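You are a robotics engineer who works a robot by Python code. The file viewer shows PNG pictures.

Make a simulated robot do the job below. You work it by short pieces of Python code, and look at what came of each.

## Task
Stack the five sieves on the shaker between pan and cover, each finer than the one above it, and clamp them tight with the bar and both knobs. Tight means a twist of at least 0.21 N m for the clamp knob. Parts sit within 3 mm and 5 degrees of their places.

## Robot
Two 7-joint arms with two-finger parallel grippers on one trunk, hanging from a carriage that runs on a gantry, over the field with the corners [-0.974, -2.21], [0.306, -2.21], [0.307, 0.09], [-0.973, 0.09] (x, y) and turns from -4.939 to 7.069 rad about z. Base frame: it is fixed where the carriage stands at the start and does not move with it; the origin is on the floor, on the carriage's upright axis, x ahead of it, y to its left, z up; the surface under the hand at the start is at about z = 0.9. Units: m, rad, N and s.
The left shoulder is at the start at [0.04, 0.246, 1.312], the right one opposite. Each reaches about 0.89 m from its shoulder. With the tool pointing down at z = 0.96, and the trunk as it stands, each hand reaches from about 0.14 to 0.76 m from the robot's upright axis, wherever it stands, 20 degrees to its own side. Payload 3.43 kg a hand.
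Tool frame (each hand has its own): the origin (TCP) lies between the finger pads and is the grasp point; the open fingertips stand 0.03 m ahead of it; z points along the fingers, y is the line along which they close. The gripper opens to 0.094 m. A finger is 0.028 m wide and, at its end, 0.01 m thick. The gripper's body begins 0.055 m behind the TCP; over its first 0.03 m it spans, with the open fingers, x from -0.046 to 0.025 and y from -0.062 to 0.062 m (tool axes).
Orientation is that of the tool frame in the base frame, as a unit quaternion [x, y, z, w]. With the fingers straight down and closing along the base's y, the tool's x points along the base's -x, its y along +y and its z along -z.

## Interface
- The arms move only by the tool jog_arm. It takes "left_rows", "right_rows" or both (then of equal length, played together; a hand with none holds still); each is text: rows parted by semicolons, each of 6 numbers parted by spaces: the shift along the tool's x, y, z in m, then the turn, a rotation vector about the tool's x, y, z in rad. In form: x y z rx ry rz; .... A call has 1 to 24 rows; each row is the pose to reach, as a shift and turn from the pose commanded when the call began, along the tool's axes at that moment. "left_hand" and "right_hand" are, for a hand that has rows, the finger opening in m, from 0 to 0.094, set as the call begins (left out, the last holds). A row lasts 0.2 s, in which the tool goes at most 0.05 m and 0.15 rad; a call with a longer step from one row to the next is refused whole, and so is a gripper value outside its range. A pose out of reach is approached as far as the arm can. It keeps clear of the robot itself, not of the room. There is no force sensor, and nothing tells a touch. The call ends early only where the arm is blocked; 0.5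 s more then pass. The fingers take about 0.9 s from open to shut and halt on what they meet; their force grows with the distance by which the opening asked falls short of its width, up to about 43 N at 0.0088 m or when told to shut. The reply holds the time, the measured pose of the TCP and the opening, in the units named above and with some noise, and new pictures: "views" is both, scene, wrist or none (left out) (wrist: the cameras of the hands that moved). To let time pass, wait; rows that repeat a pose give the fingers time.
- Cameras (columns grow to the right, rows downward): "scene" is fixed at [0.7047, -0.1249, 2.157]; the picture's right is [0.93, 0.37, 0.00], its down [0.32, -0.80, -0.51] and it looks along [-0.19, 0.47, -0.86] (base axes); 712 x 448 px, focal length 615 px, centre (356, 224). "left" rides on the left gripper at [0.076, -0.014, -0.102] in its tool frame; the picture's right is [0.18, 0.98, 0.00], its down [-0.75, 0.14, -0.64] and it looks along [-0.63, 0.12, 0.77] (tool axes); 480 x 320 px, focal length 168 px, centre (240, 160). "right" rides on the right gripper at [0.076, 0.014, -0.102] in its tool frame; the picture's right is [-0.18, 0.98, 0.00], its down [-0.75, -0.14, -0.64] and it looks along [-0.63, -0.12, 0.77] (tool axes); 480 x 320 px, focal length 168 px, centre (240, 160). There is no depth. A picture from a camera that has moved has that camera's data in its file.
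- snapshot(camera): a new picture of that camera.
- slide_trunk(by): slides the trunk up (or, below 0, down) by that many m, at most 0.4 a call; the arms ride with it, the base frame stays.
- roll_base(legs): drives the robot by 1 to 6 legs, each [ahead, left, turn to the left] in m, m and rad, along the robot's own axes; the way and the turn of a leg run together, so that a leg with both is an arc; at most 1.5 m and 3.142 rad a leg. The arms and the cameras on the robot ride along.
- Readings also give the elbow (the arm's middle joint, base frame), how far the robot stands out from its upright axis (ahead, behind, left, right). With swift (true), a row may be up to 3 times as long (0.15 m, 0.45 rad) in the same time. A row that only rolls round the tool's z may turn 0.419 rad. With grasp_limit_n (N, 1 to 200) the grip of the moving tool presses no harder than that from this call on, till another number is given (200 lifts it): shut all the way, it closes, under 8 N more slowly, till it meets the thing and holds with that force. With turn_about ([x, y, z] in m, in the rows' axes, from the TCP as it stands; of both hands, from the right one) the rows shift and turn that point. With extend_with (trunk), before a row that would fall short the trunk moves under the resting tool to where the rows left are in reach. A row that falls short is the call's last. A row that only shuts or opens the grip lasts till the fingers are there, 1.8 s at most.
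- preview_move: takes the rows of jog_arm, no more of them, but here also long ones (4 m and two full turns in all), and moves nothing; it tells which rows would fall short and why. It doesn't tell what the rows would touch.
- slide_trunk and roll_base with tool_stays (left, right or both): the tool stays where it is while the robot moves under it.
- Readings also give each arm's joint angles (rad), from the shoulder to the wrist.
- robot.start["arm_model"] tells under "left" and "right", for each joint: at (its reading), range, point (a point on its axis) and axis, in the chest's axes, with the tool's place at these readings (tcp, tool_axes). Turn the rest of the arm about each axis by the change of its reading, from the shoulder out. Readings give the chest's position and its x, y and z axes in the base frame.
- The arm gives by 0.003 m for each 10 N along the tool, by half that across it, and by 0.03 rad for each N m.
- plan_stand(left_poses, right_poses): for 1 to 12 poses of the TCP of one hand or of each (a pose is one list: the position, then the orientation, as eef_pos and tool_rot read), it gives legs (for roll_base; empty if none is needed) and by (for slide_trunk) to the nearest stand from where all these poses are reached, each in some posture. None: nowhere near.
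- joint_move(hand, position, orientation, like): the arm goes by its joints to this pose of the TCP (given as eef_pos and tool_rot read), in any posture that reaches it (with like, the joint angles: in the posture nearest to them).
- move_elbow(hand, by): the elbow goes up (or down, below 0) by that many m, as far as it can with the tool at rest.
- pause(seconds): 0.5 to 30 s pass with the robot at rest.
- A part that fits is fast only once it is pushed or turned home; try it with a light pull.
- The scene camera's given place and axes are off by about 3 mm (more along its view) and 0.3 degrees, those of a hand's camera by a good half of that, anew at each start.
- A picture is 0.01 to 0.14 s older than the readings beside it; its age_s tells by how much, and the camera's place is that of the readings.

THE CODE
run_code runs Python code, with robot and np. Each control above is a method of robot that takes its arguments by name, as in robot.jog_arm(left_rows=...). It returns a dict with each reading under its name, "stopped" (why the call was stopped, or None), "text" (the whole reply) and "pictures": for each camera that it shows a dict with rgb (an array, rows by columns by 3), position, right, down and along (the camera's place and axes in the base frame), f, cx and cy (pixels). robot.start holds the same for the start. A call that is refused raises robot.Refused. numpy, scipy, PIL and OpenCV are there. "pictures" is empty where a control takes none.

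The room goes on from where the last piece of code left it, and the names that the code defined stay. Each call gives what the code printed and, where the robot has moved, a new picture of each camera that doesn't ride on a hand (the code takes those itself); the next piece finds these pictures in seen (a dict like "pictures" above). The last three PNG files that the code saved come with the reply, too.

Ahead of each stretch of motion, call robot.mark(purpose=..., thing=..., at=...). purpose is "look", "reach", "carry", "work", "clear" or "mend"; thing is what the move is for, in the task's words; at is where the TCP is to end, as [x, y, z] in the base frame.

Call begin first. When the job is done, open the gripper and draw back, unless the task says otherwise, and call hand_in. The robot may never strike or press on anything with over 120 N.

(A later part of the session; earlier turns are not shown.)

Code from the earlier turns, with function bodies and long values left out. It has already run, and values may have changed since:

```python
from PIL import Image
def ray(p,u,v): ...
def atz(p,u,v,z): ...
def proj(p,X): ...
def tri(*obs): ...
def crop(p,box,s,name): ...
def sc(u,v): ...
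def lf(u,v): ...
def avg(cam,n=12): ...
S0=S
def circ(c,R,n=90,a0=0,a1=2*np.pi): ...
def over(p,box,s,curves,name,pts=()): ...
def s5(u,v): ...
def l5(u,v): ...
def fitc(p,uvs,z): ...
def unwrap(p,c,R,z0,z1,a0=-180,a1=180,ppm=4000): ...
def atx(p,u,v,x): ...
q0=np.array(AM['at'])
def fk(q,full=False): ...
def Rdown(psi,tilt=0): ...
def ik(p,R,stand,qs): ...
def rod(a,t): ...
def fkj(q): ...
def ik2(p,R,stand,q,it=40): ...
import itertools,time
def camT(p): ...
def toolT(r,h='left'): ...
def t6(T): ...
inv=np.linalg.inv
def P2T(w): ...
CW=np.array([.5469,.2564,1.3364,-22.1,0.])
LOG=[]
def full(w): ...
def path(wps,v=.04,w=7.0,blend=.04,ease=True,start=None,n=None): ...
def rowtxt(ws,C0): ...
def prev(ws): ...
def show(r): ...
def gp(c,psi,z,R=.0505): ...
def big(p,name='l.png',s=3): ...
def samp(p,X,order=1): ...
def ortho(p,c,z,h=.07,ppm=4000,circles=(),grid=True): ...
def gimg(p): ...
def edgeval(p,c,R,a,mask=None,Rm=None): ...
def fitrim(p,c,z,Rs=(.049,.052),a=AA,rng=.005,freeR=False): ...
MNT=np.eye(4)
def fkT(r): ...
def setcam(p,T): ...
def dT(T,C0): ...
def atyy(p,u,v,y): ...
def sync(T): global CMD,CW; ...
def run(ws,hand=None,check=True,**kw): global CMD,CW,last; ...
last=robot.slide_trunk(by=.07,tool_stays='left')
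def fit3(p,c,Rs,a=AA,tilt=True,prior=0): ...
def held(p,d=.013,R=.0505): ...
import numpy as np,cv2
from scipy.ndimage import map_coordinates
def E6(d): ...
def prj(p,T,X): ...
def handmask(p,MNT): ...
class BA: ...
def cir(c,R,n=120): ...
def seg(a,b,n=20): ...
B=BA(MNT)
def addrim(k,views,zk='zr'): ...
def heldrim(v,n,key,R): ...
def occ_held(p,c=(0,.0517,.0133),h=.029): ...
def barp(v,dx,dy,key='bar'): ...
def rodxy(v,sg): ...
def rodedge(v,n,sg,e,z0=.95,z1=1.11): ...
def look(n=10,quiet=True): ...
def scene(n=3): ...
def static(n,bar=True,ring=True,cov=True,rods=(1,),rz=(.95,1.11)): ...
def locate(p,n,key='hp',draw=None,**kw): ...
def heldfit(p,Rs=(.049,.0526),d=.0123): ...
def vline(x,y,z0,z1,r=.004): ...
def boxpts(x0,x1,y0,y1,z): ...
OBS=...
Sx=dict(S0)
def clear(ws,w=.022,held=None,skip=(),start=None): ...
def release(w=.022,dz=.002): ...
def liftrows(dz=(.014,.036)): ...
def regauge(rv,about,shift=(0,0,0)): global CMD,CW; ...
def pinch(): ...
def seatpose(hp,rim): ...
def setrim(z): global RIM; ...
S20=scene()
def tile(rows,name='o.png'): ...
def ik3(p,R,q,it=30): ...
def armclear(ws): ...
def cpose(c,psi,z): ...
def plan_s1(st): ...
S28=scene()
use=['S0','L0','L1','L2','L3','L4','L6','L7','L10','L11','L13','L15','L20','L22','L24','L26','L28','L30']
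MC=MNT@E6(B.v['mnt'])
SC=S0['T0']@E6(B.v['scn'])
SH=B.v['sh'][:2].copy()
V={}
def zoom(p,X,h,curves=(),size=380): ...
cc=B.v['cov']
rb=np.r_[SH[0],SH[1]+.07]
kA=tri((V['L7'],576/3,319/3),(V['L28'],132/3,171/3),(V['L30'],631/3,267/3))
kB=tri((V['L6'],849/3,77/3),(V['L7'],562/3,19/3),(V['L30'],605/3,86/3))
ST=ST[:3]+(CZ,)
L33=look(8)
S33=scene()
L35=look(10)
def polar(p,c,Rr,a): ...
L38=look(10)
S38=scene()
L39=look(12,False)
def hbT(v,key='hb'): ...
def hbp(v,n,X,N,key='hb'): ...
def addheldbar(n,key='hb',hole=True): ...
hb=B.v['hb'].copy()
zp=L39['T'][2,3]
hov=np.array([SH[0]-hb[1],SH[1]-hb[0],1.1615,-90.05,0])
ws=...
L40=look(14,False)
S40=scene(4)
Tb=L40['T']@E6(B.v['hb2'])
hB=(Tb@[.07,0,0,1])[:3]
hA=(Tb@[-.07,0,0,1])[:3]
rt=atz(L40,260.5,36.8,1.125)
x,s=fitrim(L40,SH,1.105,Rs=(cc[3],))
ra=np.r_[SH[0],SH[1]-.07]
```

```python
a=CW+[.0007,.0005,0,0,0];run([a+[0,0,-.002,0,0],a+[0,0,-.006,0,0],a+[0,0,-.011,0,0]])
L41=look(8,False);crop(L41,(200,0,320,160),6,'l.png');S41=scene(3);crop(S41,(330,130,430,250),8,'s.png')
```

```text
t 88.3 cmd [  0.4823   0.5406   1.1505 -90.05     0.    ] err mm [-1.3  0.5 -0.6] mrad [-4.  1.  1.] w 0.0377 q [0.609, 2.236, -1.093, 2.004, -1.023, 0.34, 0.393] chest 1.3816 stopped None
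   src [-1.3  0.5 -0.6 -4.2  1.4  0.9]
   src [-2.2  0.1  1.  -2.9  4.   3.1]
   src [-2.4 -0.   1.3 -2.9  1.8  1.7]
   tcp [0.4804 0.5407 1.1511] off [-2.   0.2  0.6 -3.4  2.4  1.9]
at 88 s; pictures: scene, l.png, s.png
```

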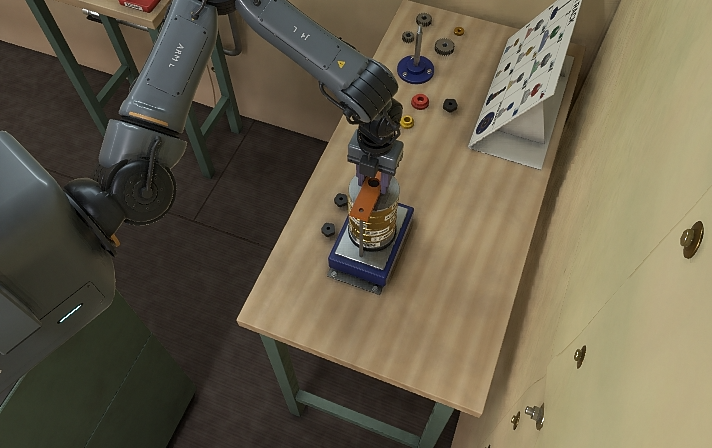

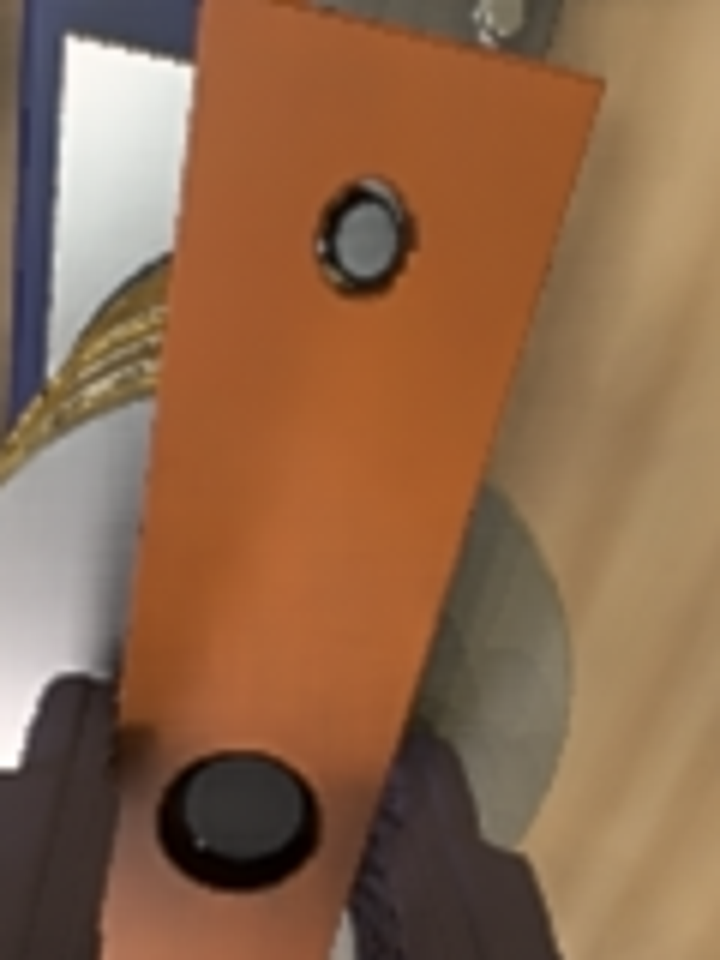

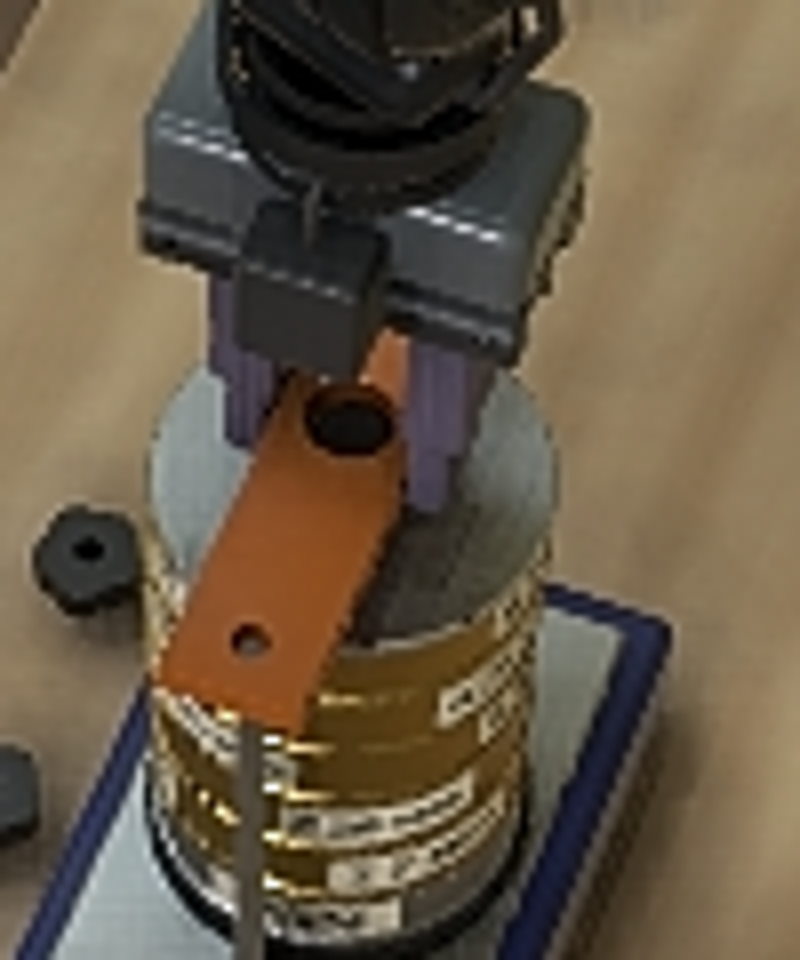

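```python
a=CW+[0,-.0002,0,0,0];run([a+[0,0,-.006,0,0],a+[0,0,-.012,0,0],a+[0,0,-.0165,0,0]])
L42=look(10,False);print('rise',L42['T'][2,3]-zp)
B.view('L42',L42);B.par('hb3',hb,[.001,.001,.002,.01,.02,.01]);addheldbar('L42','hb3',hole=False)
for rg in(1.2,1.): B.match(rg,['L42']);B.solve(['hb3'],['L42'])
print(B.v['hb3'],(L42['T']@E6(B.v['hb3']))[:3,3])
crop(L42,(200,0,320,160),6,'l.png')
k=kB[0];k2=kA[0]
V['L38']=L38;V['L39']=L39
tile([[ortho(V[n],kk,.898,.025,7000,[.004,.0135,.017]) for n in ns] for kk,ns in((k,('L6','L38','L7','L30')),(k2,('L7','L28','L13','L30')))]+[[unwrap(V['L38'],k,.015,.872,.902,120,270,9000),unwrap(V['L28'],k2,.015,.872,.902,-150,0,9000)]])
```

```text
t 89.2 cmd [  0.4823   0.5404   1.134  -90.05     0.    ] err mm [-0.7  0.7  2.2] mrad [-4.  1.  1.] w 0.0377 q [0.609, 2.211, -1.124, 1.997, -0.997, 0.312, 0.394] chest 1.3817 stopped None
   src [-0.7  0.7  2.2 -4.2  1.4  0.9]
   src [-1.3  0.8  2.7 -3.5  2.   2.6]
   src [-1.3  0.3  3.2 -5.1  2.5  1.7]
   tcp [0.4812 0.541  1.1367] off [-1.1  0.6  2.7 -4.3  2.   1.7]
rise 0.22660256706246817
[ 0.0002 -0.0006  0.0215  0.003   0.0024 -0.001 ] [0.4806 0.5411 1.1152]
at 89 s; pictures: scene, l.png, o.png
```

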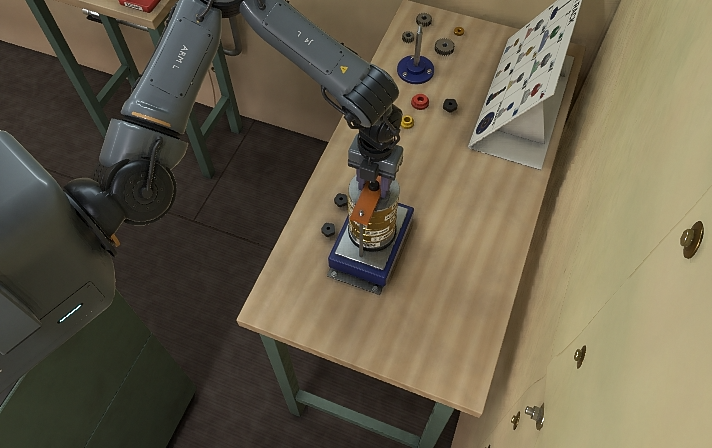

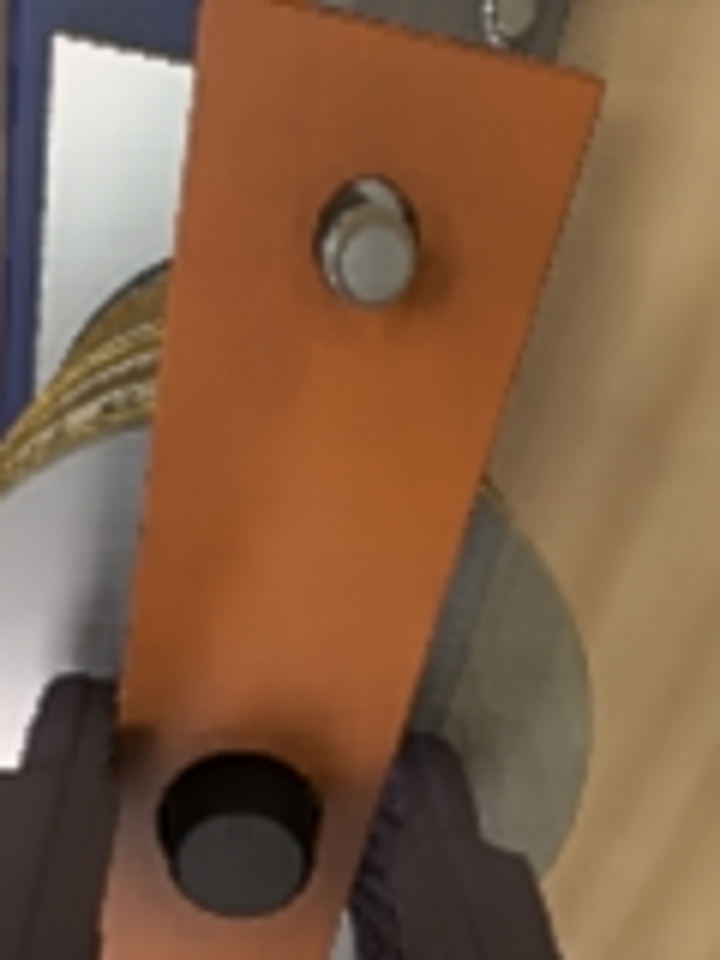

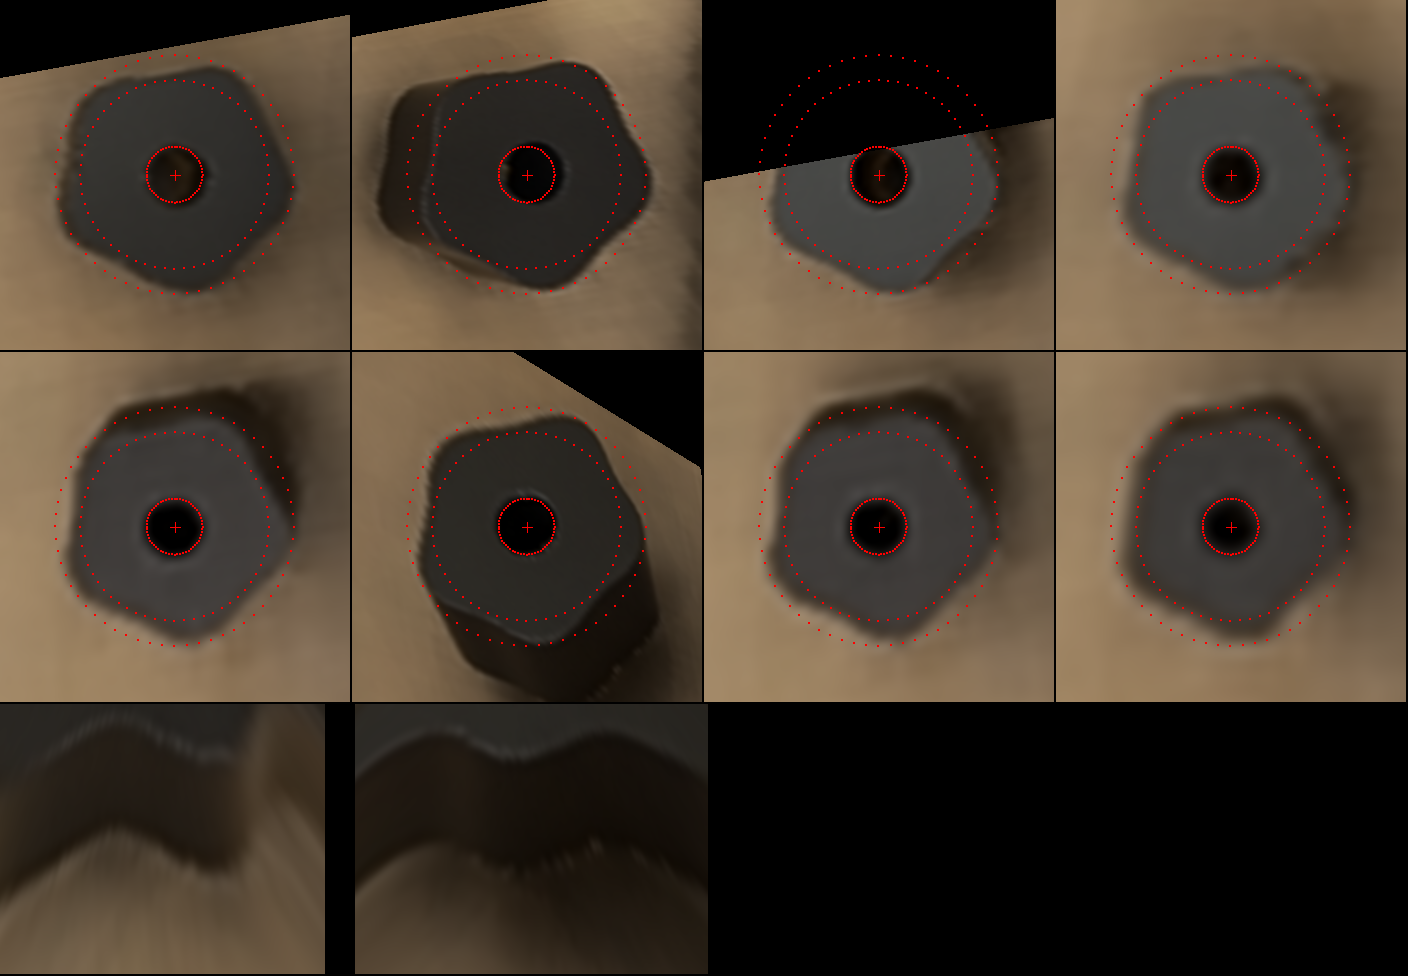

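```python
def joints(q,st):
    a,b,J,pts=fkj(np.array(q));Rb=rod([0,0,1],st[2]);return pts@Rb.T+[st[0],st[1],st[3]],J[3:].T@Rb.T,Rb@a+[st[0],st[1],st[3]],Rb@b
def cyl(c,ax,R,hs,n=24):
    u=np.cross(ax,[.3,.2,1]);u/=np.linalg.norm(u);w=np.cross(ax,u);t=np.linspace(0,2*np.pi,n)[:,None]
    return np.vstack([c+h*ax+R*(np.cos(t)*u+np.sin(t)*w) for h in hs])
def boxe(T,lo,hi):
    cs=np.array(list(itertools.product(*zip(lo,hi))));E=[seg(a,b,8)[0] for a,b in itertools.combinations(cs,2) if (a!=b).sum()==1];return np.vstack(E)@T[:3,:3].T+T[:3,3]
ims=[]
qs={id(r):r for _,r in LOG}
cases=[(Sx,q0,(0,0,0,1.312)),(S38,[1.009,2.07,-2.218,2.012,-0.41,-0.145,0.133],ST),(S28,[0.805,1.824,-1.93,2.286,-0.517,-0.463,-1.031],ST),(S40,[0.611,2.253,-1.07,2.009,-1.04,0.36,0.393],ST),(S33,[0.356,1.229,-0.499,0.983,-1.292,-0.197,-0.087],ST),(S20,[0.328,1.676,-1.805,1.049,-0.117,0.621,0.257],ST)]
for p,q,st in cases:
    p=dict(p);setcam(p,SC);pts,ax,t_,R_=joints(q,st);T=np.eye(4);T[:3,:3]=R_;T[:3,3]=t_
    ims.append(zoom(p,pts[6],.13,[cyl(pts[5],ax[5],.03,(-.045,.045)),cyl(pts[6],ax[6],.036,(0,)),cyl(pts[4],ax[4],.043,(-.04,.04)),boxe(T,[-.025,-.062,-.11],[.025,.062,-.055]),boxe(T,[-.046,-.02,-.105],[-.025,.02,-.065])],size=500))
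tile([ims[:3],ims[3:]])
```

```text
at 89 s; pictures: o.png
```

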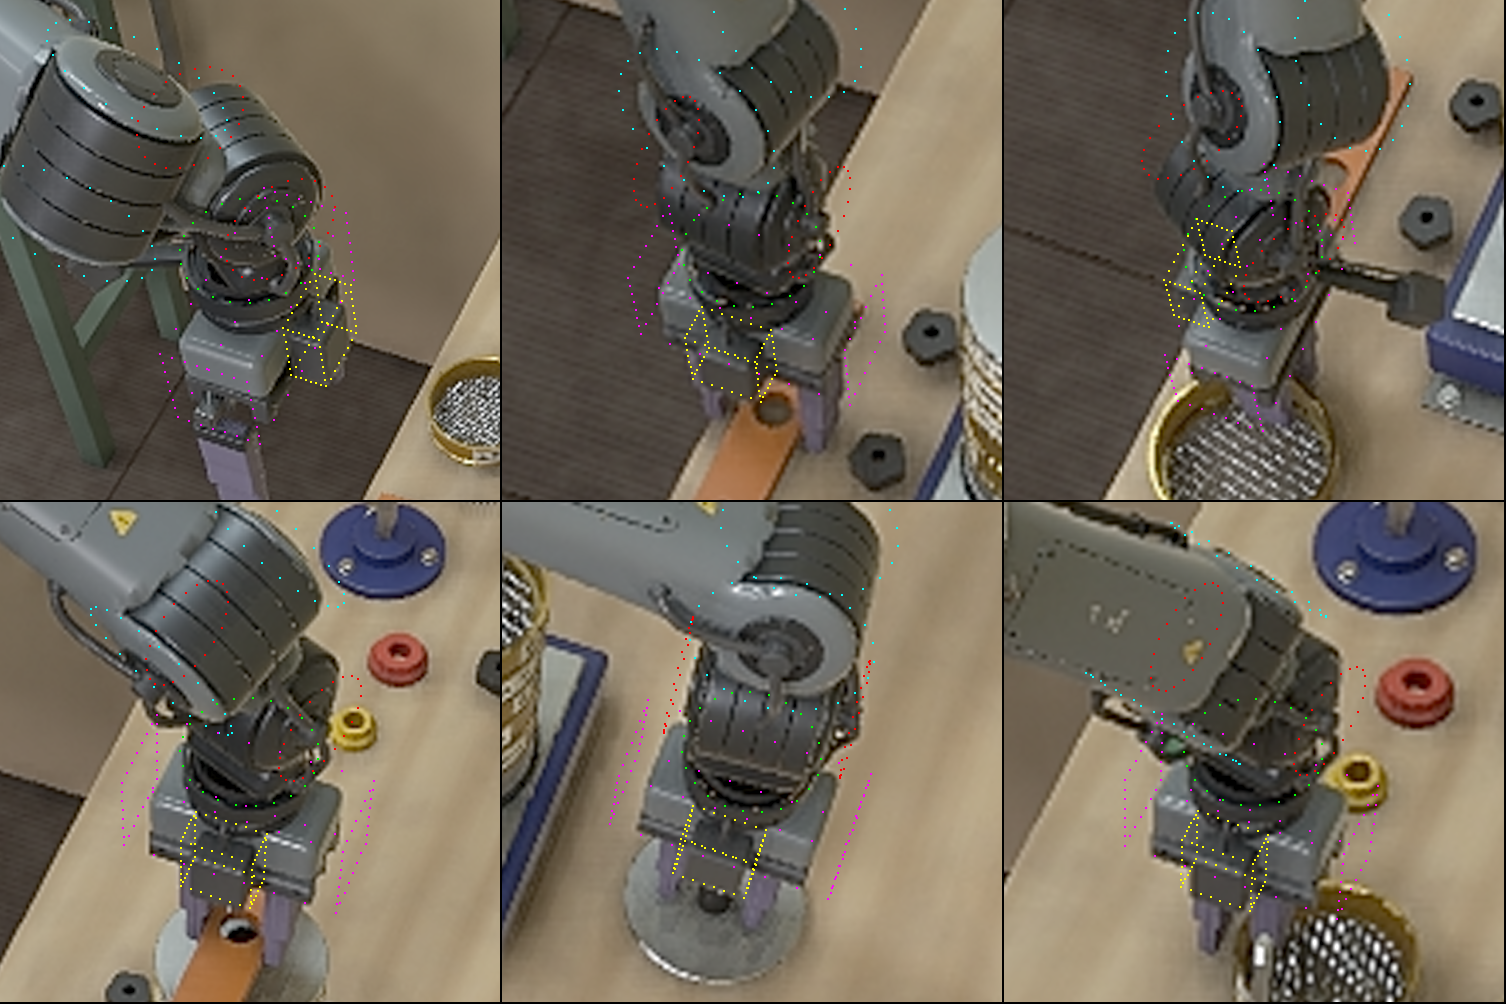

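```python
def clear(ws,w=.022,held=None,skip=(),start=None):
    BX=dict(tip=([-.014,-w/2-.011,.008],[.014,w/2+.011,.031]),fing=([-.014,-w/2-.017,-.065],[.014,w/2+.017,.01]),body=([-.025,-.05,-.125],[.025,.05,-.055]),box=([-.046,-.018,-.11],[-.025,.018,-.06]),cam=([.025,-.04,-.145],[.10,.01,-.085]))
    W=np.vstack([CW if start is None else full(start),[full(x) for x in ws]]);W=np.vstack([a+(b-a)*t for a,b in zip(W[:-1],W[1:]) for t in(.25,.5,.75,1)])
    out={}
    for x in W:
        Ti=inv(P2T(x))
        for k,X in OBS.items():
            if k in skip: continue
            Y=X@Ti[:3,:3].T+Ti[:3,3];ds={b:np.linalg.norm(np.maximum(0,np.maximum(np.array(lo)-Y,Y-hi)),axis=1).min() for b,(lo,hi) in BX.items()}
            for nm,(cx,cy,R,z0,z1) in [('wrist',(0,0,.048,-.23,-.15)),('flange',(0,0,.037,-.15,-.11))]+([('held',held)] if held is not None else []):
                ds[nm]=np.hypot(np.maximum(0,np.hypot(Y[:,0]-cx,Y[:,1]-cy)-R),np.maximum(0,np.maximum(z0-Y[:,2],Y[:,2]-z1))).min()
            b=min(ds,key=ds.get)
            if k not in out or ds[b]<out[k][0]: out[k]=(ds[b],b,x[:4].round(3))
    print('   clear:',{k:(int(v[0]*1e3),v[1]) for k,v in out.items() if v[0]<.03});return out
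OBS['bar']=boxpts(SH[0]-.019,SH[0]+.019,SH[1]-.086,SH[1]+.086,1.114)
OBS['shaker']=np.vstack([boxpts(.412,.548,.44,.64,z) for z in(.937,.91,.89)])
KB=np.array([.3730,.6151]);KA=np.array([.3766,.5276])
def toolxy(psi): p=np.radians(psi);return np.array([-np.cos(p),-np.sin(p)]),np.array([-np.sin(p),np.cos(p)])
tx,ty=toolxy(12)
g=np.r_[KB-.0012*ty,.915,12,0]
st=CW+[0,0,.003,0,0];lr=[st+[0,0,d,0,0] for d in(.013,.031)]
ws=lr+list(path([[.45,.55,1.176,-78],[.385,.60,1.16,-45],[.368,.614,1.04,-5],g+[0,0,.045,0,0],g],v=.04,w=8.2,blend=[.015,.04,.04,.02],start=lr[-1]))
o=clear(ws[2:],w=.048,start=ws[1],skip=('kB',));t=prev(ws);print(t);print(np.array(ws))
assert min(v[0] for k,v in o.items())>.01 and 'every row' in t
robot.mark(purpose='clear',thing='bar',at=[.482,.54,1.17])
run([st,st],hand=.048,check=False)
if last['left_gripper_width']<.045: run([st])
robot.mark(purpose='reach',thing='far clamp knob',at=[float(x) for x in g[:3]])
run(ws)
L43=look(10);big(L43)
S43=scene(4);crop(S43,(310,130,440,270),7,'s.png')
```

```text
clear: {'shaker': (17, 'fing'), 'kA': (29, 'fing'), 'stack': (24, 'body'), 'grip': (12, 'tip'), 'bar': (23, 'tip')}
every row is in reach
[[  0.4823   0.5404   1.15   -90.05     0.    ]
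 [  0.4823   0.5404   1.168  -90.05     0.    ]
 [  0.4729   0.5432   1.1703 -86.533    0.    ]
 [  0.4542   0.5489   1.1748 -79.4991   0.    ]
 [  0.4377   0.5595   1.173  -71.7618   0.    ]
 [  0.4225   0.5712   1.1692 -64.0245   0.    ]
 [  0.4072   0.5829   1.1655 -56.2872   0.    ]
 [  0.393    0.5938   1.16   -48.5499   0.    ]
 [  0.384    0.6009   1.1462 -40.8126   0.    ]
 [  0.3799   0.6042   1.1242 -33.0753   0.    ]
 [  0.3766   0.6069   1.101  -25.338    0.    ]
 [  0.3734   0.6096   1.0778 -17.6006   0.    ]
 [  0.3703   0.6122   1.054   -9.8633   0.    ]
 [  0.3695   0.6137   1.025   -2.126    0.    ]
 [  0.3713   0.614    0.9901   5.6113   0.    ]
 [  0.3731   0.6139   0.9527  11.5707   0.    ]
 [  0.3732   0.6139   0.9276  12.       0.    ]
 [  0.3732   0.6139   0.915   12.       0.    ]]
t 90.2 cmd [  0.4823   0.5404   1.137  -90.05     0.    ] err mm [-0.3  0.9 -2.6] mrad [-4.  1.  1.] w 0.0477 q [0.609, 2.213, -1.124, 1.995, -0.997, 0.312, 0.393] chest 1.3815 stopped None
t 94.3 cmd [ 0.3732  0.6139  0.915  12.      0.    ] err mm [ 0.2  1.7 -1.9] mrad [-2. -0.  3.] w 0.0477 q [1.201, 2.021, -2.178, 1.709, -0.62, 0.047, 1.827] chest 1.3817 stopped None
   tcp [0.3726 0.6153 0.914 ] off [-0.7  1.3 -1.  -1.9  0.1  2.6]
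at 94 s; pictures: scene, l.png, s.png
```

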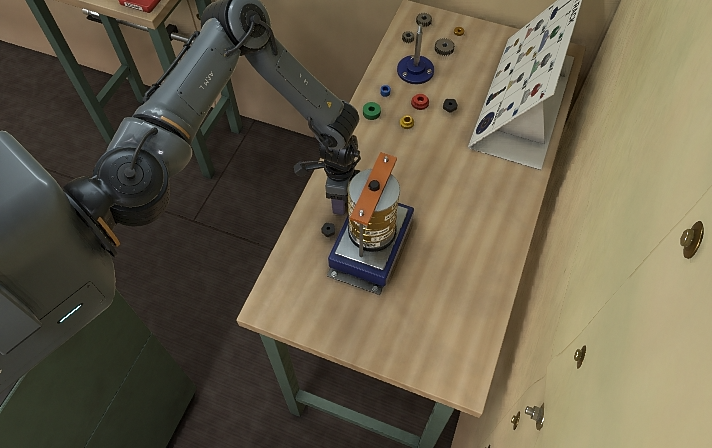

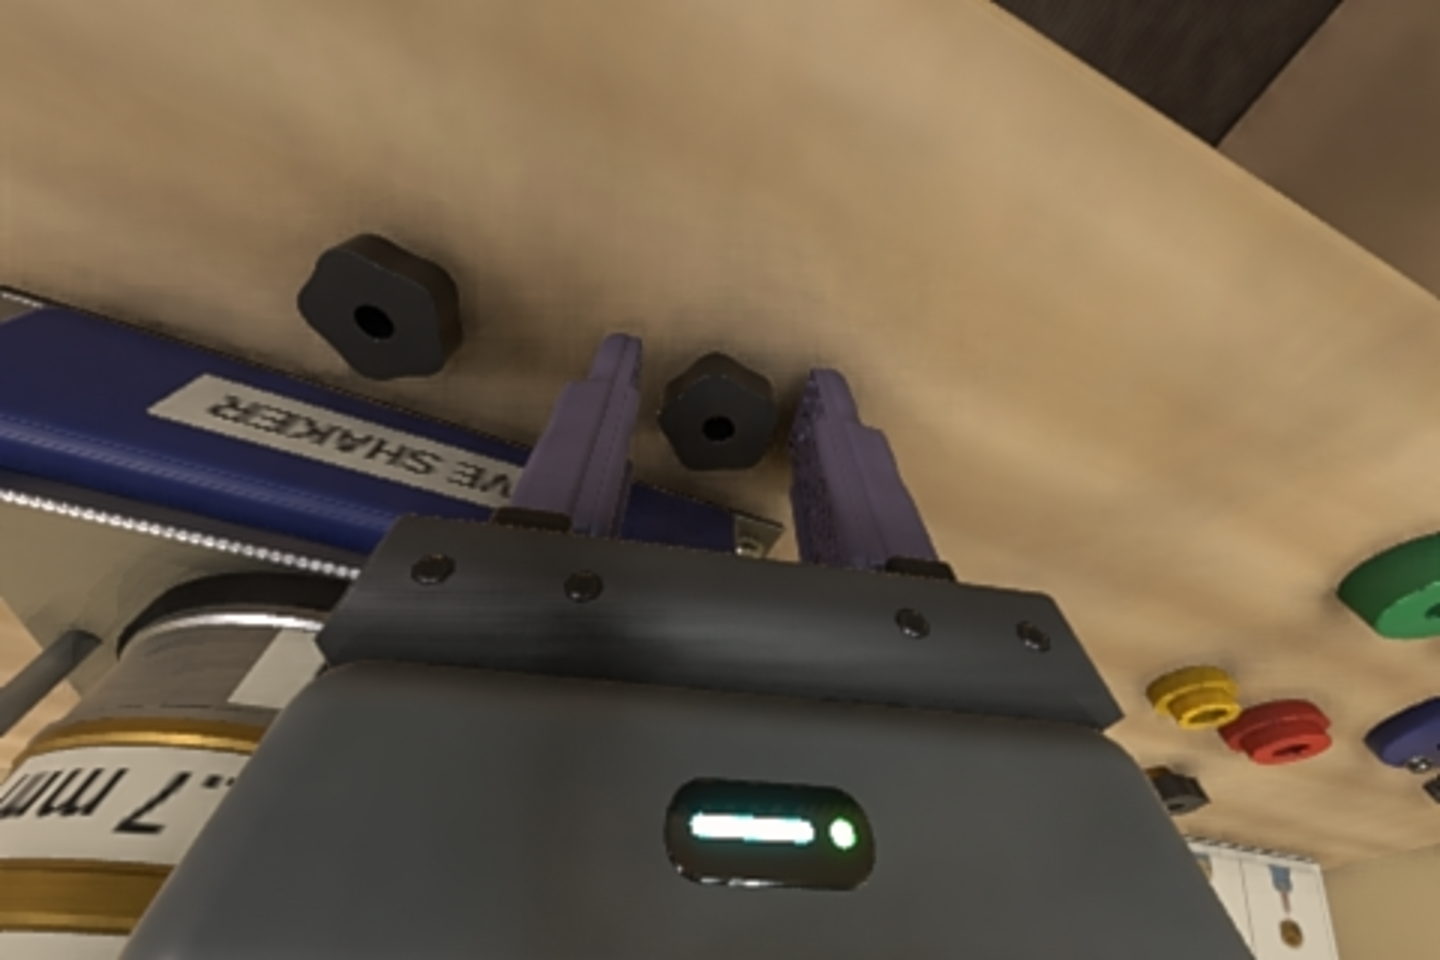

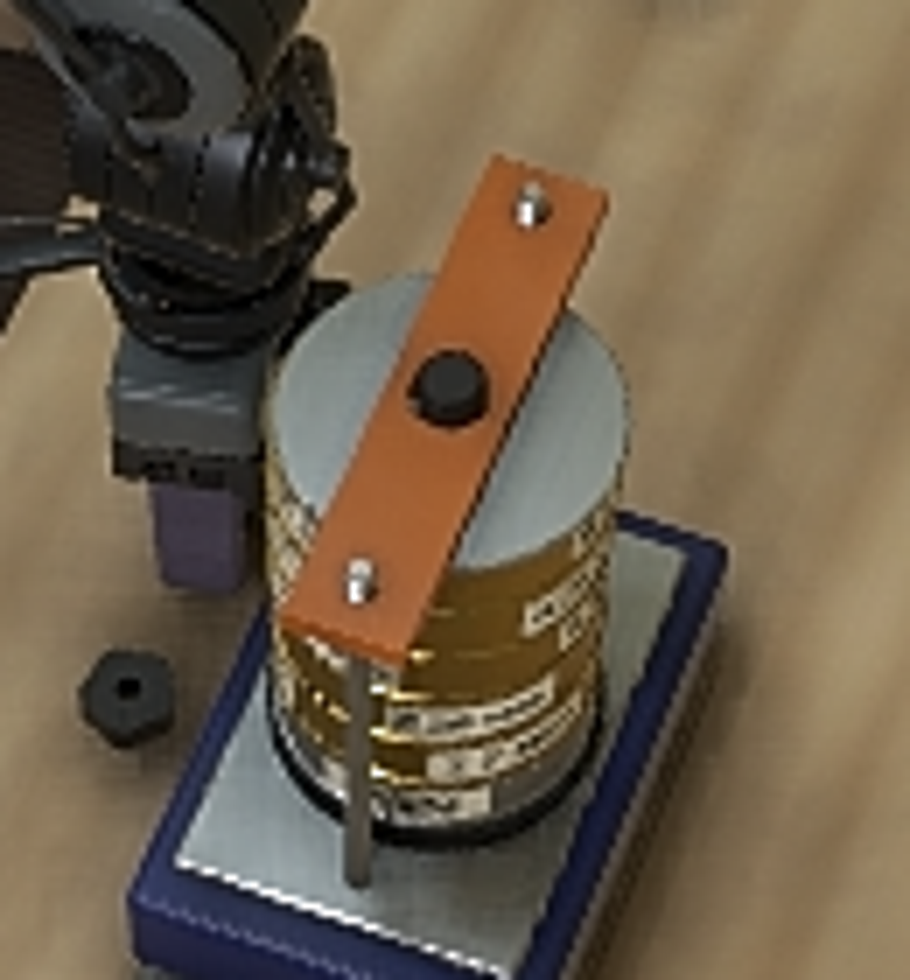

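```python
run([CW],hand=.02)
if last['left_gripper_width']>.036: run([CW])
L44=look(16,False);zp=L44['T'][2,3]
def intool(p): q=dict(p);setcam(q,MC);return q
def star(c,ph,R0=.0152,A=.0015,n=120):
    t=np.arange(n)*2*np.pi/n;r=R0+A*np.cos(5*(t-ph));return np.stack([c[0]+r*np.cos(t),c[1]+r*np.sin(t),np.full(n,c[2])],-1)
def curveval(p,X):
    uv=proj(p,X);t=np.roll(uv,-1,0)-np.roll(uv,1,0);t/=np.linalg.norm(t,axis=1)[:,None];nn=np.stack([t[:,1],-t[:,0]],-1)
    A=uv-.5+.6*nn;Bq=uv-.5-.6*nn
    d=np.stack([map_coordinates(g,[A[:,1],A[:,0]],order=1,mode='nearest')-map_coordinates(g,[Bq[:,1],Bq[:,0]],order=1,mode='nearest') for g in gimg(p)],-1)
    return np.sqrt(np.linalg.norm(d,axis=1)+1)
def knobfit(p,zt,c0=(0,0),name='k.png',rng=.003):
    q=intool(p);x,s=fitrim(q,c0,zt,Rs=(.0042,),rng=rng)
    far=np.cos(np.arange(120)*2*np.pi/120)<-.25
    phs=np.radians(np.arange(0,72,1.));sc=[curveval(q,star([*x,zt],ph))[far].mean() for ph in phs];ph=phs[int(np.argmax(sc))]
    print('   bore in tool',x,'lobe at',round(np.degrees(ph)),'deg')
    im=zoom(q,np.r_[x,zt+.003],.035,[circ([*x,zt],.0042,24),star([*x,zt],ph,n=60)],size=700)
    if name: Image.fromarray(im).save(name)
    return x,ph,im
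for n,p in(('L43',L43),('L44',L44)):
    x,ph,im=knobfit(p,p['T'][2,3]-.8982);print((p['T']@np.r_[x,p['T'][2,3]-.8982,1])[:3])
print(fitrim(L43,KA,.8982,Rs=(.0042,),rng=.003))
```

```text
t 95.0 cmd [ 0.3732  0.6139  0.915  12.      0.    ] err mm [ 0.3  1.6 -1.8] mrad [-2. -0.  3.] w 0.0315 q [1.201, 2.021, -2.178, 1.71, -0.62, 0.047, 1.826] chest 1.3817 stopped None
   src [ 0.3  1.6 -1.8 -2.  -0.2  3. ]
   src [-1.5  0.8 -0.6 -2.   0.7  1.9]
   src [-0.5  0.9 -0.6 -2.4 -0.2  1.3]
   tcp [0.3726 0.615  0.914 ] off [-0.6  1.1 -1.  -2.1  0.1  2.1]
   bore in tool [-0.0016 -0.0006] lobe at 57 deg
[0.3743 0.615  0.8982]
   bore in tool [-0.0014 -0.0003] lobe at 57 deg
[0.3741 0.615  0.8982]
(array([0.3778, 0.5268]), np.float64(6.100229294796112))
at 95 s; pictures: scene, k.png
```

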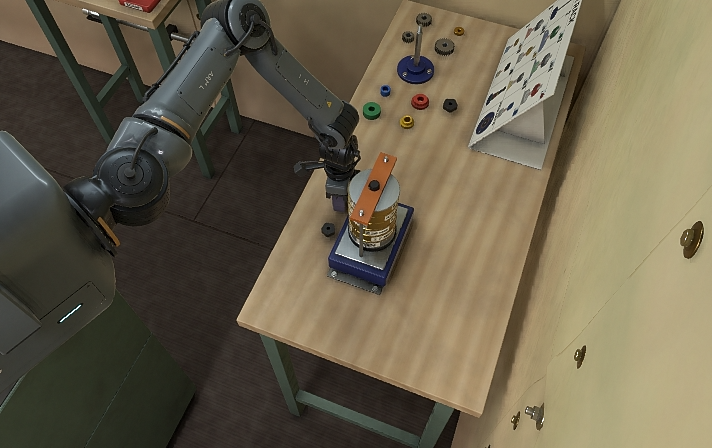

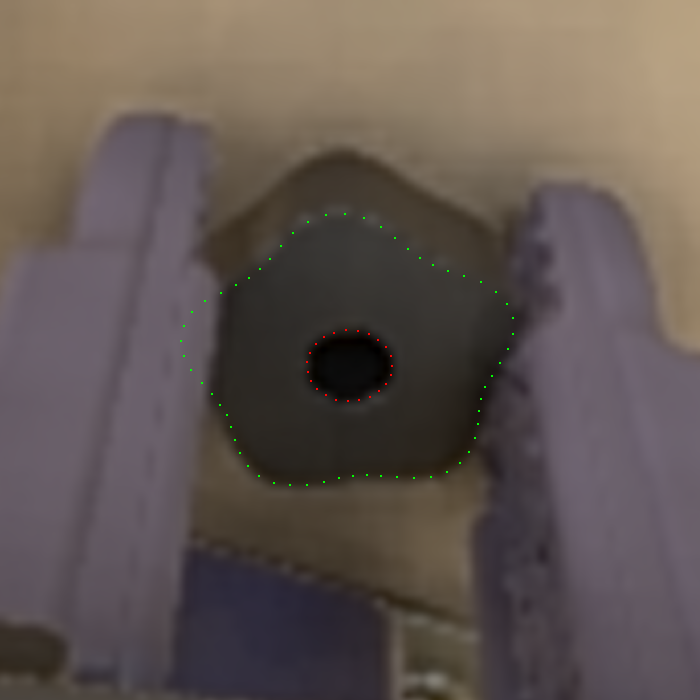

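```python
B.par('kA',[.3768,.5275],.003);B.par('kB',[.3732,.6151],.003);B.par('kz',[.899,.0042],[.003,.0005])
B.view('L43',L43);B.view('L33',L33);B.view('L35',L35)
B.F=[f for f in B.F if f['view']!='L35'];static('L35',cov=False);
B.add(['L33'],lambda v,n:cir(v['cov'][:3],v['cov'][3]),'cov')
for k,vs in(('kA',['L7','L13','L22','L26','L28','L30','L35','L38','L43']),('kB',['L6','L13','L22','L26','L30','L35','L38','L43'])):
    B.add(vs,lambda v,n,k=k:cir([*v[k],v['kz'][0]],v['kz'][1],24),k)
L43['mask'][120:165,225:255]=0
B.sg['hp']=np.array([.001,.0015,.003]);B.v0['hb'][1]=0;B.sg['hb'][1]=.0001
B.X=[lambda v:((B.tool('L39',v)@E6(v['hb']))[2,3]-v['bar'][2])/.0002]
use2=use+['L33','L35','L38','L39','L43']
free=[k for k in B.v if not(k[0]=='v' and k[1:] not in use2) and k not in('hb2','hb3')]
t=time.time()
for rg in(1.5,1.):
    B.match(rg,use2);print(B.solve(free,use2),time.time()-t)
for k in free:
    if k[0]!='v': print(k,B.v[k],(B.sd[k]*1e3).round(1))
print({k:(B.v[k]*1e3).round(1) for k in('vL38','vL39','vL43','vL28','vL35')})
```

```text
345.70623598258226 83.81670784950256
260.9382780338591 171.89639496803284
mnt [-0.0008 -0.0003 -0.0001  0.0016 -0.0003  0.0033] [0.2 0.7 0.8 0.7 0.7 0.7]
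scn [-0.0004  0.0001  0.0068 -0.0016  0.0005  0.0026] [2.  2.4 1.7 1.7 1.4 1.2]
zr [0.9086] [1.1]
R [0.0489 0.0526] [0.1 0.1]
Rf [0.049] [0.1]
s1 [0.3413 0.3446] [0.2 0.3]
s2 [0.6531 0.3675] [0.3 0.3]
s3 [0.3405 0.7347] [0.3 0.3]
s4 [0.4705 0.7667] [0.3 0.3]
s5 [0.6232 0.7554] [0.3 0.3]
pan0 [0.5054 0.3422] [0.3 0.3]
pan1 [0.4721 0.3391] [0.2 0.3]
hp [0.001  0.049  0.0109] [0.3 0.4 1.1]
bar [0.3064 0.5399 0.8867 0.0018] [0.2 0.2 1.1 1.4]
barD [0.07   0.0047 0.0118 0.0189] [0.1 0.1 0.1 0.1]
sh [ 0.4813  0.54   -0.0003] [0.2 0.2 4.2]
shD [0.9364 0.9435 0.0491 0.0548 0.07   0.0039] [1.1 1.1 0.2 0.1 0.2 0. ]
cov [0.656  0.525  0.8876 0.0519] [0.4 0.4 1.2 0.3]
hb [-0.0006 -0.      0.0232 -0.0002  0.0076 -0.0029] [ 0.3  0.1  1.1 17.2 11.1  3. ]
barL [0.0861] [0.4]
kA [0.3769 0.5273] [0.2 0.3]
kB [0.3732 0.615 ] [0.2 0.2]
kz [0.8986 0.0041] [1.1 0.1]
{'vL38': array([-0.3,  0.1,  0.3,  0. , -0.1, -0.1]), 'vL39': array([ 0. ,  0. ,  0.1, -0. ,  0. , -0. ]), 'vL43': array([ 0.4, -0.1,  0.2,  0. ,  0. ,  0. ]), 'vL28': array([ 0.2, -0.5,  0.6,  0.9,  0.1, -0.4]), 'vL35': array([ 0.3, -0.1,  0. ,  0.2,  0.3,  0. ])}
at 95 s; pictures: none, as the robot has not moved
```

```python
MC=MNT@E6(B.v['mnt']);SC=S0['T0']@E6(B.v['scn']);SH=B.v['sh'][:2].copy();KA=B.v['kA'].copy();KZ=B.v['kz'][0]
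kb,ph,im=knobfit(L44,zp-KZ,name=None);del OBS['kB']
RB=SH+[0,.07];RA=SH-[0,.07]
def kpose(c,psi,z,k):
    tx,ty=toolxy(psi);return np.r_[np.array(c)-k[0]*tx-k[1]*ty,z,psi,0]
hov=kpose(RB,55,1.166,kb)
ws=path([CW+[-.003,.003,.07,0,0],[.375,.625,1.10,30],[.40,.62,1.185,45],hov+[0,0,.016,0,0],hov],v=.036,blend=[.04,.04,.04,.014])
o=clear(ws,w=.032,held=(0,0,.017,.015,.036));print(ws,prev(ws))
assert min(v[0] for k,v in o.items() if k!='rodB')>.01
robot.mark(purpose='carry',thing='far clamp knob',at=[float(hov[0]),float(hov[1]),1.158])
run(ws)
L45=look(14,False);big(L45);S45=scene(3);crop(S45,(330,110,440,250),7,'s.png');print(last['left joints allow a turn about the tool\'s z of'] if 'left joints allow a turn about the tool\'s z of' in last else last['text'])
```

```text
bore in tool [-0.001  0.   ] lobe at 57 deg
   clear: {'rodB': (4, 'held'), 'shaker': (18, 'fing'), 'stack': (24, 'held'), 'bar': (15, 'held')}
[[ 0.3726  0.6146  0.9305 12.      0.    ]
 [ 0.3714  0.616   0.9617 12.2795  0.    ]
 [ 0.3711  0.6178  0.9959 14.5275  0.    ]
 [ 0.3721  0.6201  1.0301 19.0516  0.    ]
 [ 0.3736  0.6225  1.0642 24.4017  0.    ]
 [ 0.3772  0.6237  1.0982 29.9044  0.    ]
 [ 0.3844  0.6231  1.1317 35.6041  0.    ]
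 [ 0.3964  0.6209  1.1636 41.5666  0.    ]
 [ 0.4237  0.6169  1.1822 47.6749  0.    ]
 [ 0.4576  0.6123  1.1829 52.1353  0.    ]
 [ 0.4785  0.6095  1.177  54.7222  0.    ]
 [ 0.4807  0.6092  1.166  55.      0.    ]] every row is in reach
t 97.9 cmd [ 0.4807  0.6092  1.166  55.      0.    ] err mm [ 0.3  2.7 -0.5] mrad [-1. -3.  0.] w 0.0315 q [0.831, 2.171, -1.185, 1.763, -1.241, 0.335, 2.644] chest 1.3828 stopped None
   src [ 0.3  2.7 -0.5 -0.9 -2.7  0.5]
   src [-0.7  1.  -1.6 -0.3  0.  -1. ]
   src [ 1.5  1.4 -1.  -1.4 -0.7 -2.3]
   tcp [0.4811 0.6109 1.165 ] off [ 0.4  1.7 -1.  -0.8 -1.1 -1. ]
[6.283, -0.349]
at 98 s; pictures: scene, l.png, s.png
```

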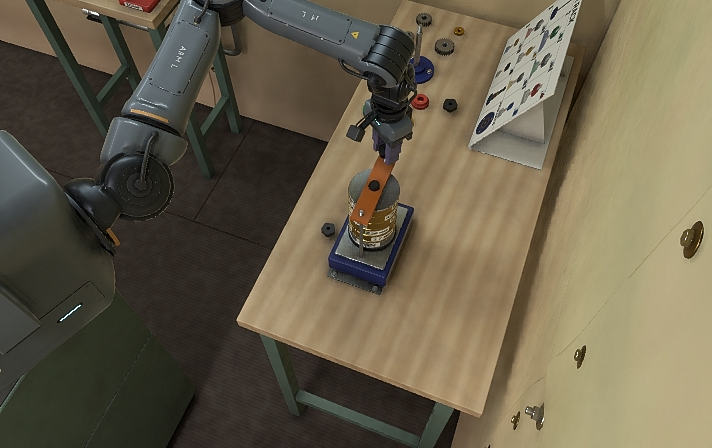

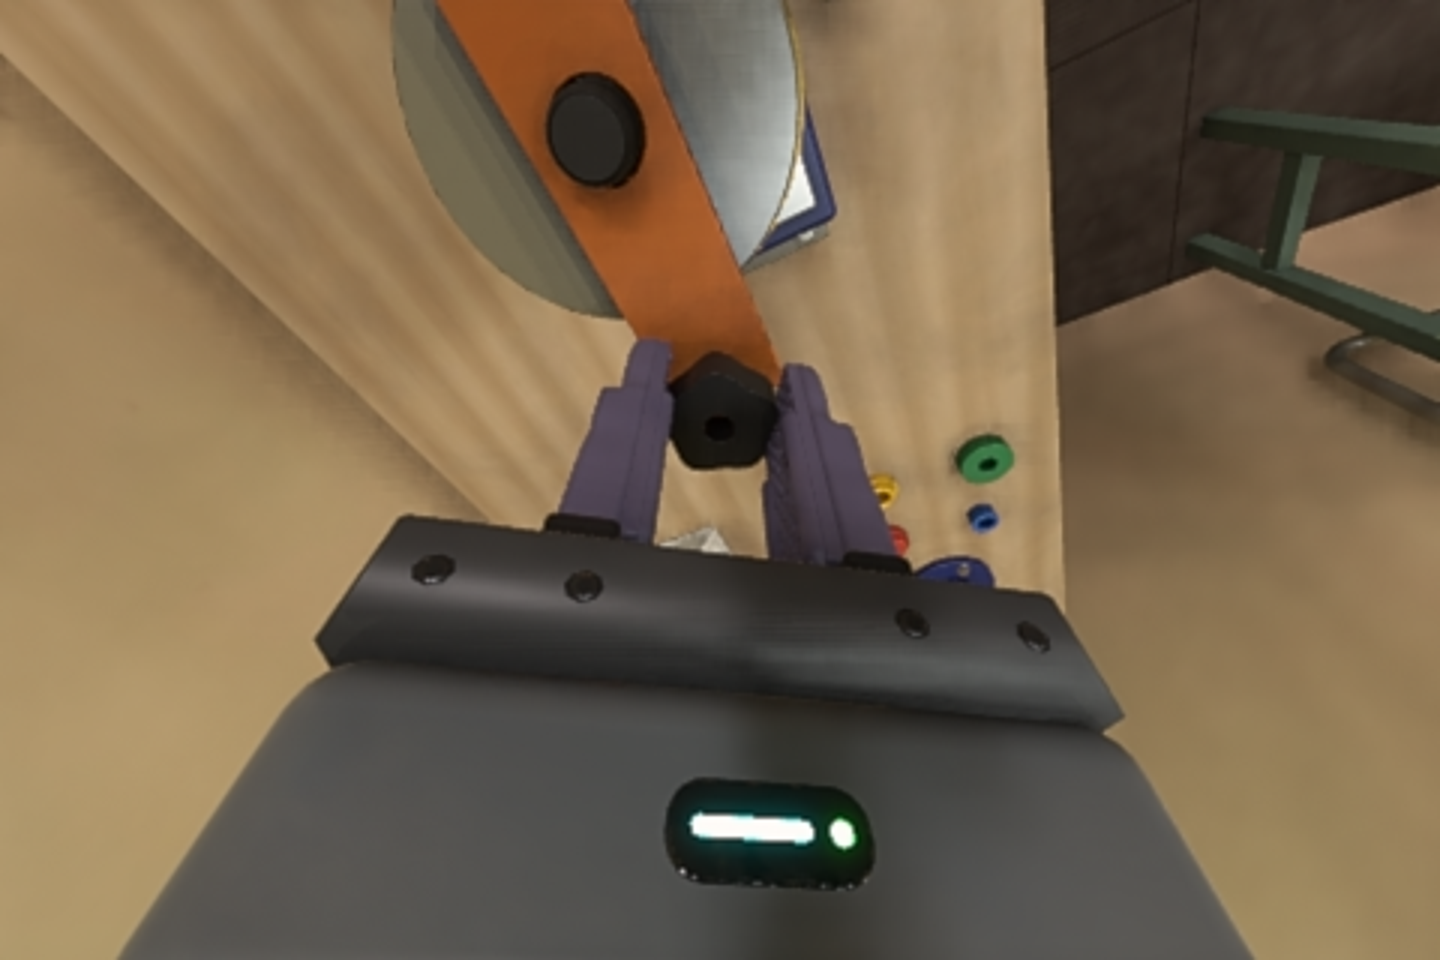

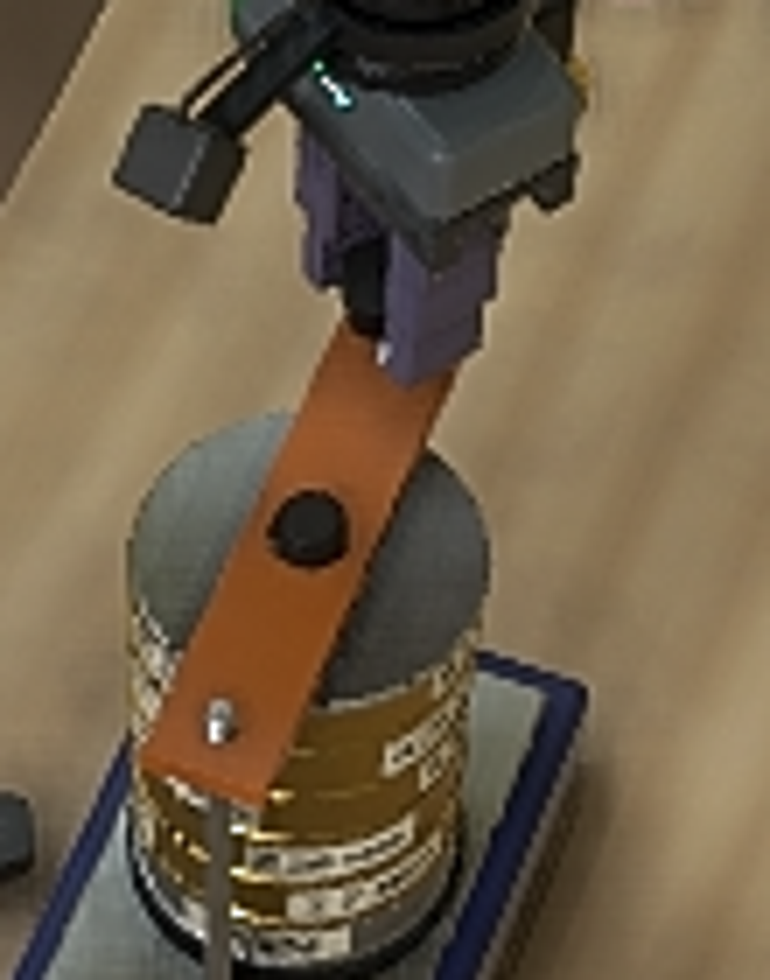

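```python
B.match(1.,['L42']);B.solve(['hb3'],['L42']);Tb=B.tool('L42')@E6(B.v['hb3']);print('bar from L42',Tb[:3,3],np.arctan2(-Tb[0,0],Tb[1,0]))
setcam(L42,L42['T']@MC);print('rod tip in L42',atz(L42,200+378/6,259/6,1.125))
def barfit(p,n,init=None,sg=(.003,.003,.003,.01)):
    B.F=[f for f in B.F if f['view']!=n];B.view(n,p);key='b'+n
    B.par(key,init if init is not None else [.481,.541,1.114,0],sg)
    B.add([n],lambda v,n:cir(barp(v,0,0,key),v['barD'][2],48),'tb')
    for s in(-1,1): B.add([n],lambda v,n,s=s:seg(barp(v,s*v['barD'][3],-.05,key),barp(v,s*v['barD'][3],.05,key),50),'tb')
    for rg in(2.5,1.5,1.): B.match(rg,[n]);B.solve([key],[n])
    print('   bar',B.v[key],(B.sd[key]*1e3).round(1));return B.v[key]
barfit(L45,'L45');B.draw('L45',(120,0,300,170),6,'l.png')
print(fitrim(L45,SH,1.105,Rs=(.0519,)))
k2,_,_=knobfit(L45,zp-KZ);print((L45['T']@np.r_[k2,.035,1])[:3],RB)
```

```text
bar from L42 [0.481  0.5406 1.1143] 0.0019654167275164444
rod tip in L42 [0.4811 0.61   1.125 ]
   bar [0.482  0.5404 1.1159 0.0065] [0.2 0.1 0.7 4. ]
(array([0.4823, 0.5402]), np.float64(2.4028026561591265))
   bore in tool [-0.0012  0.    ] lobe at 57 deg
[0.4818 0.6118 1.13  ] [0.4813 0.61  ]
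at 98 s; pictures: l.png, k.png
```

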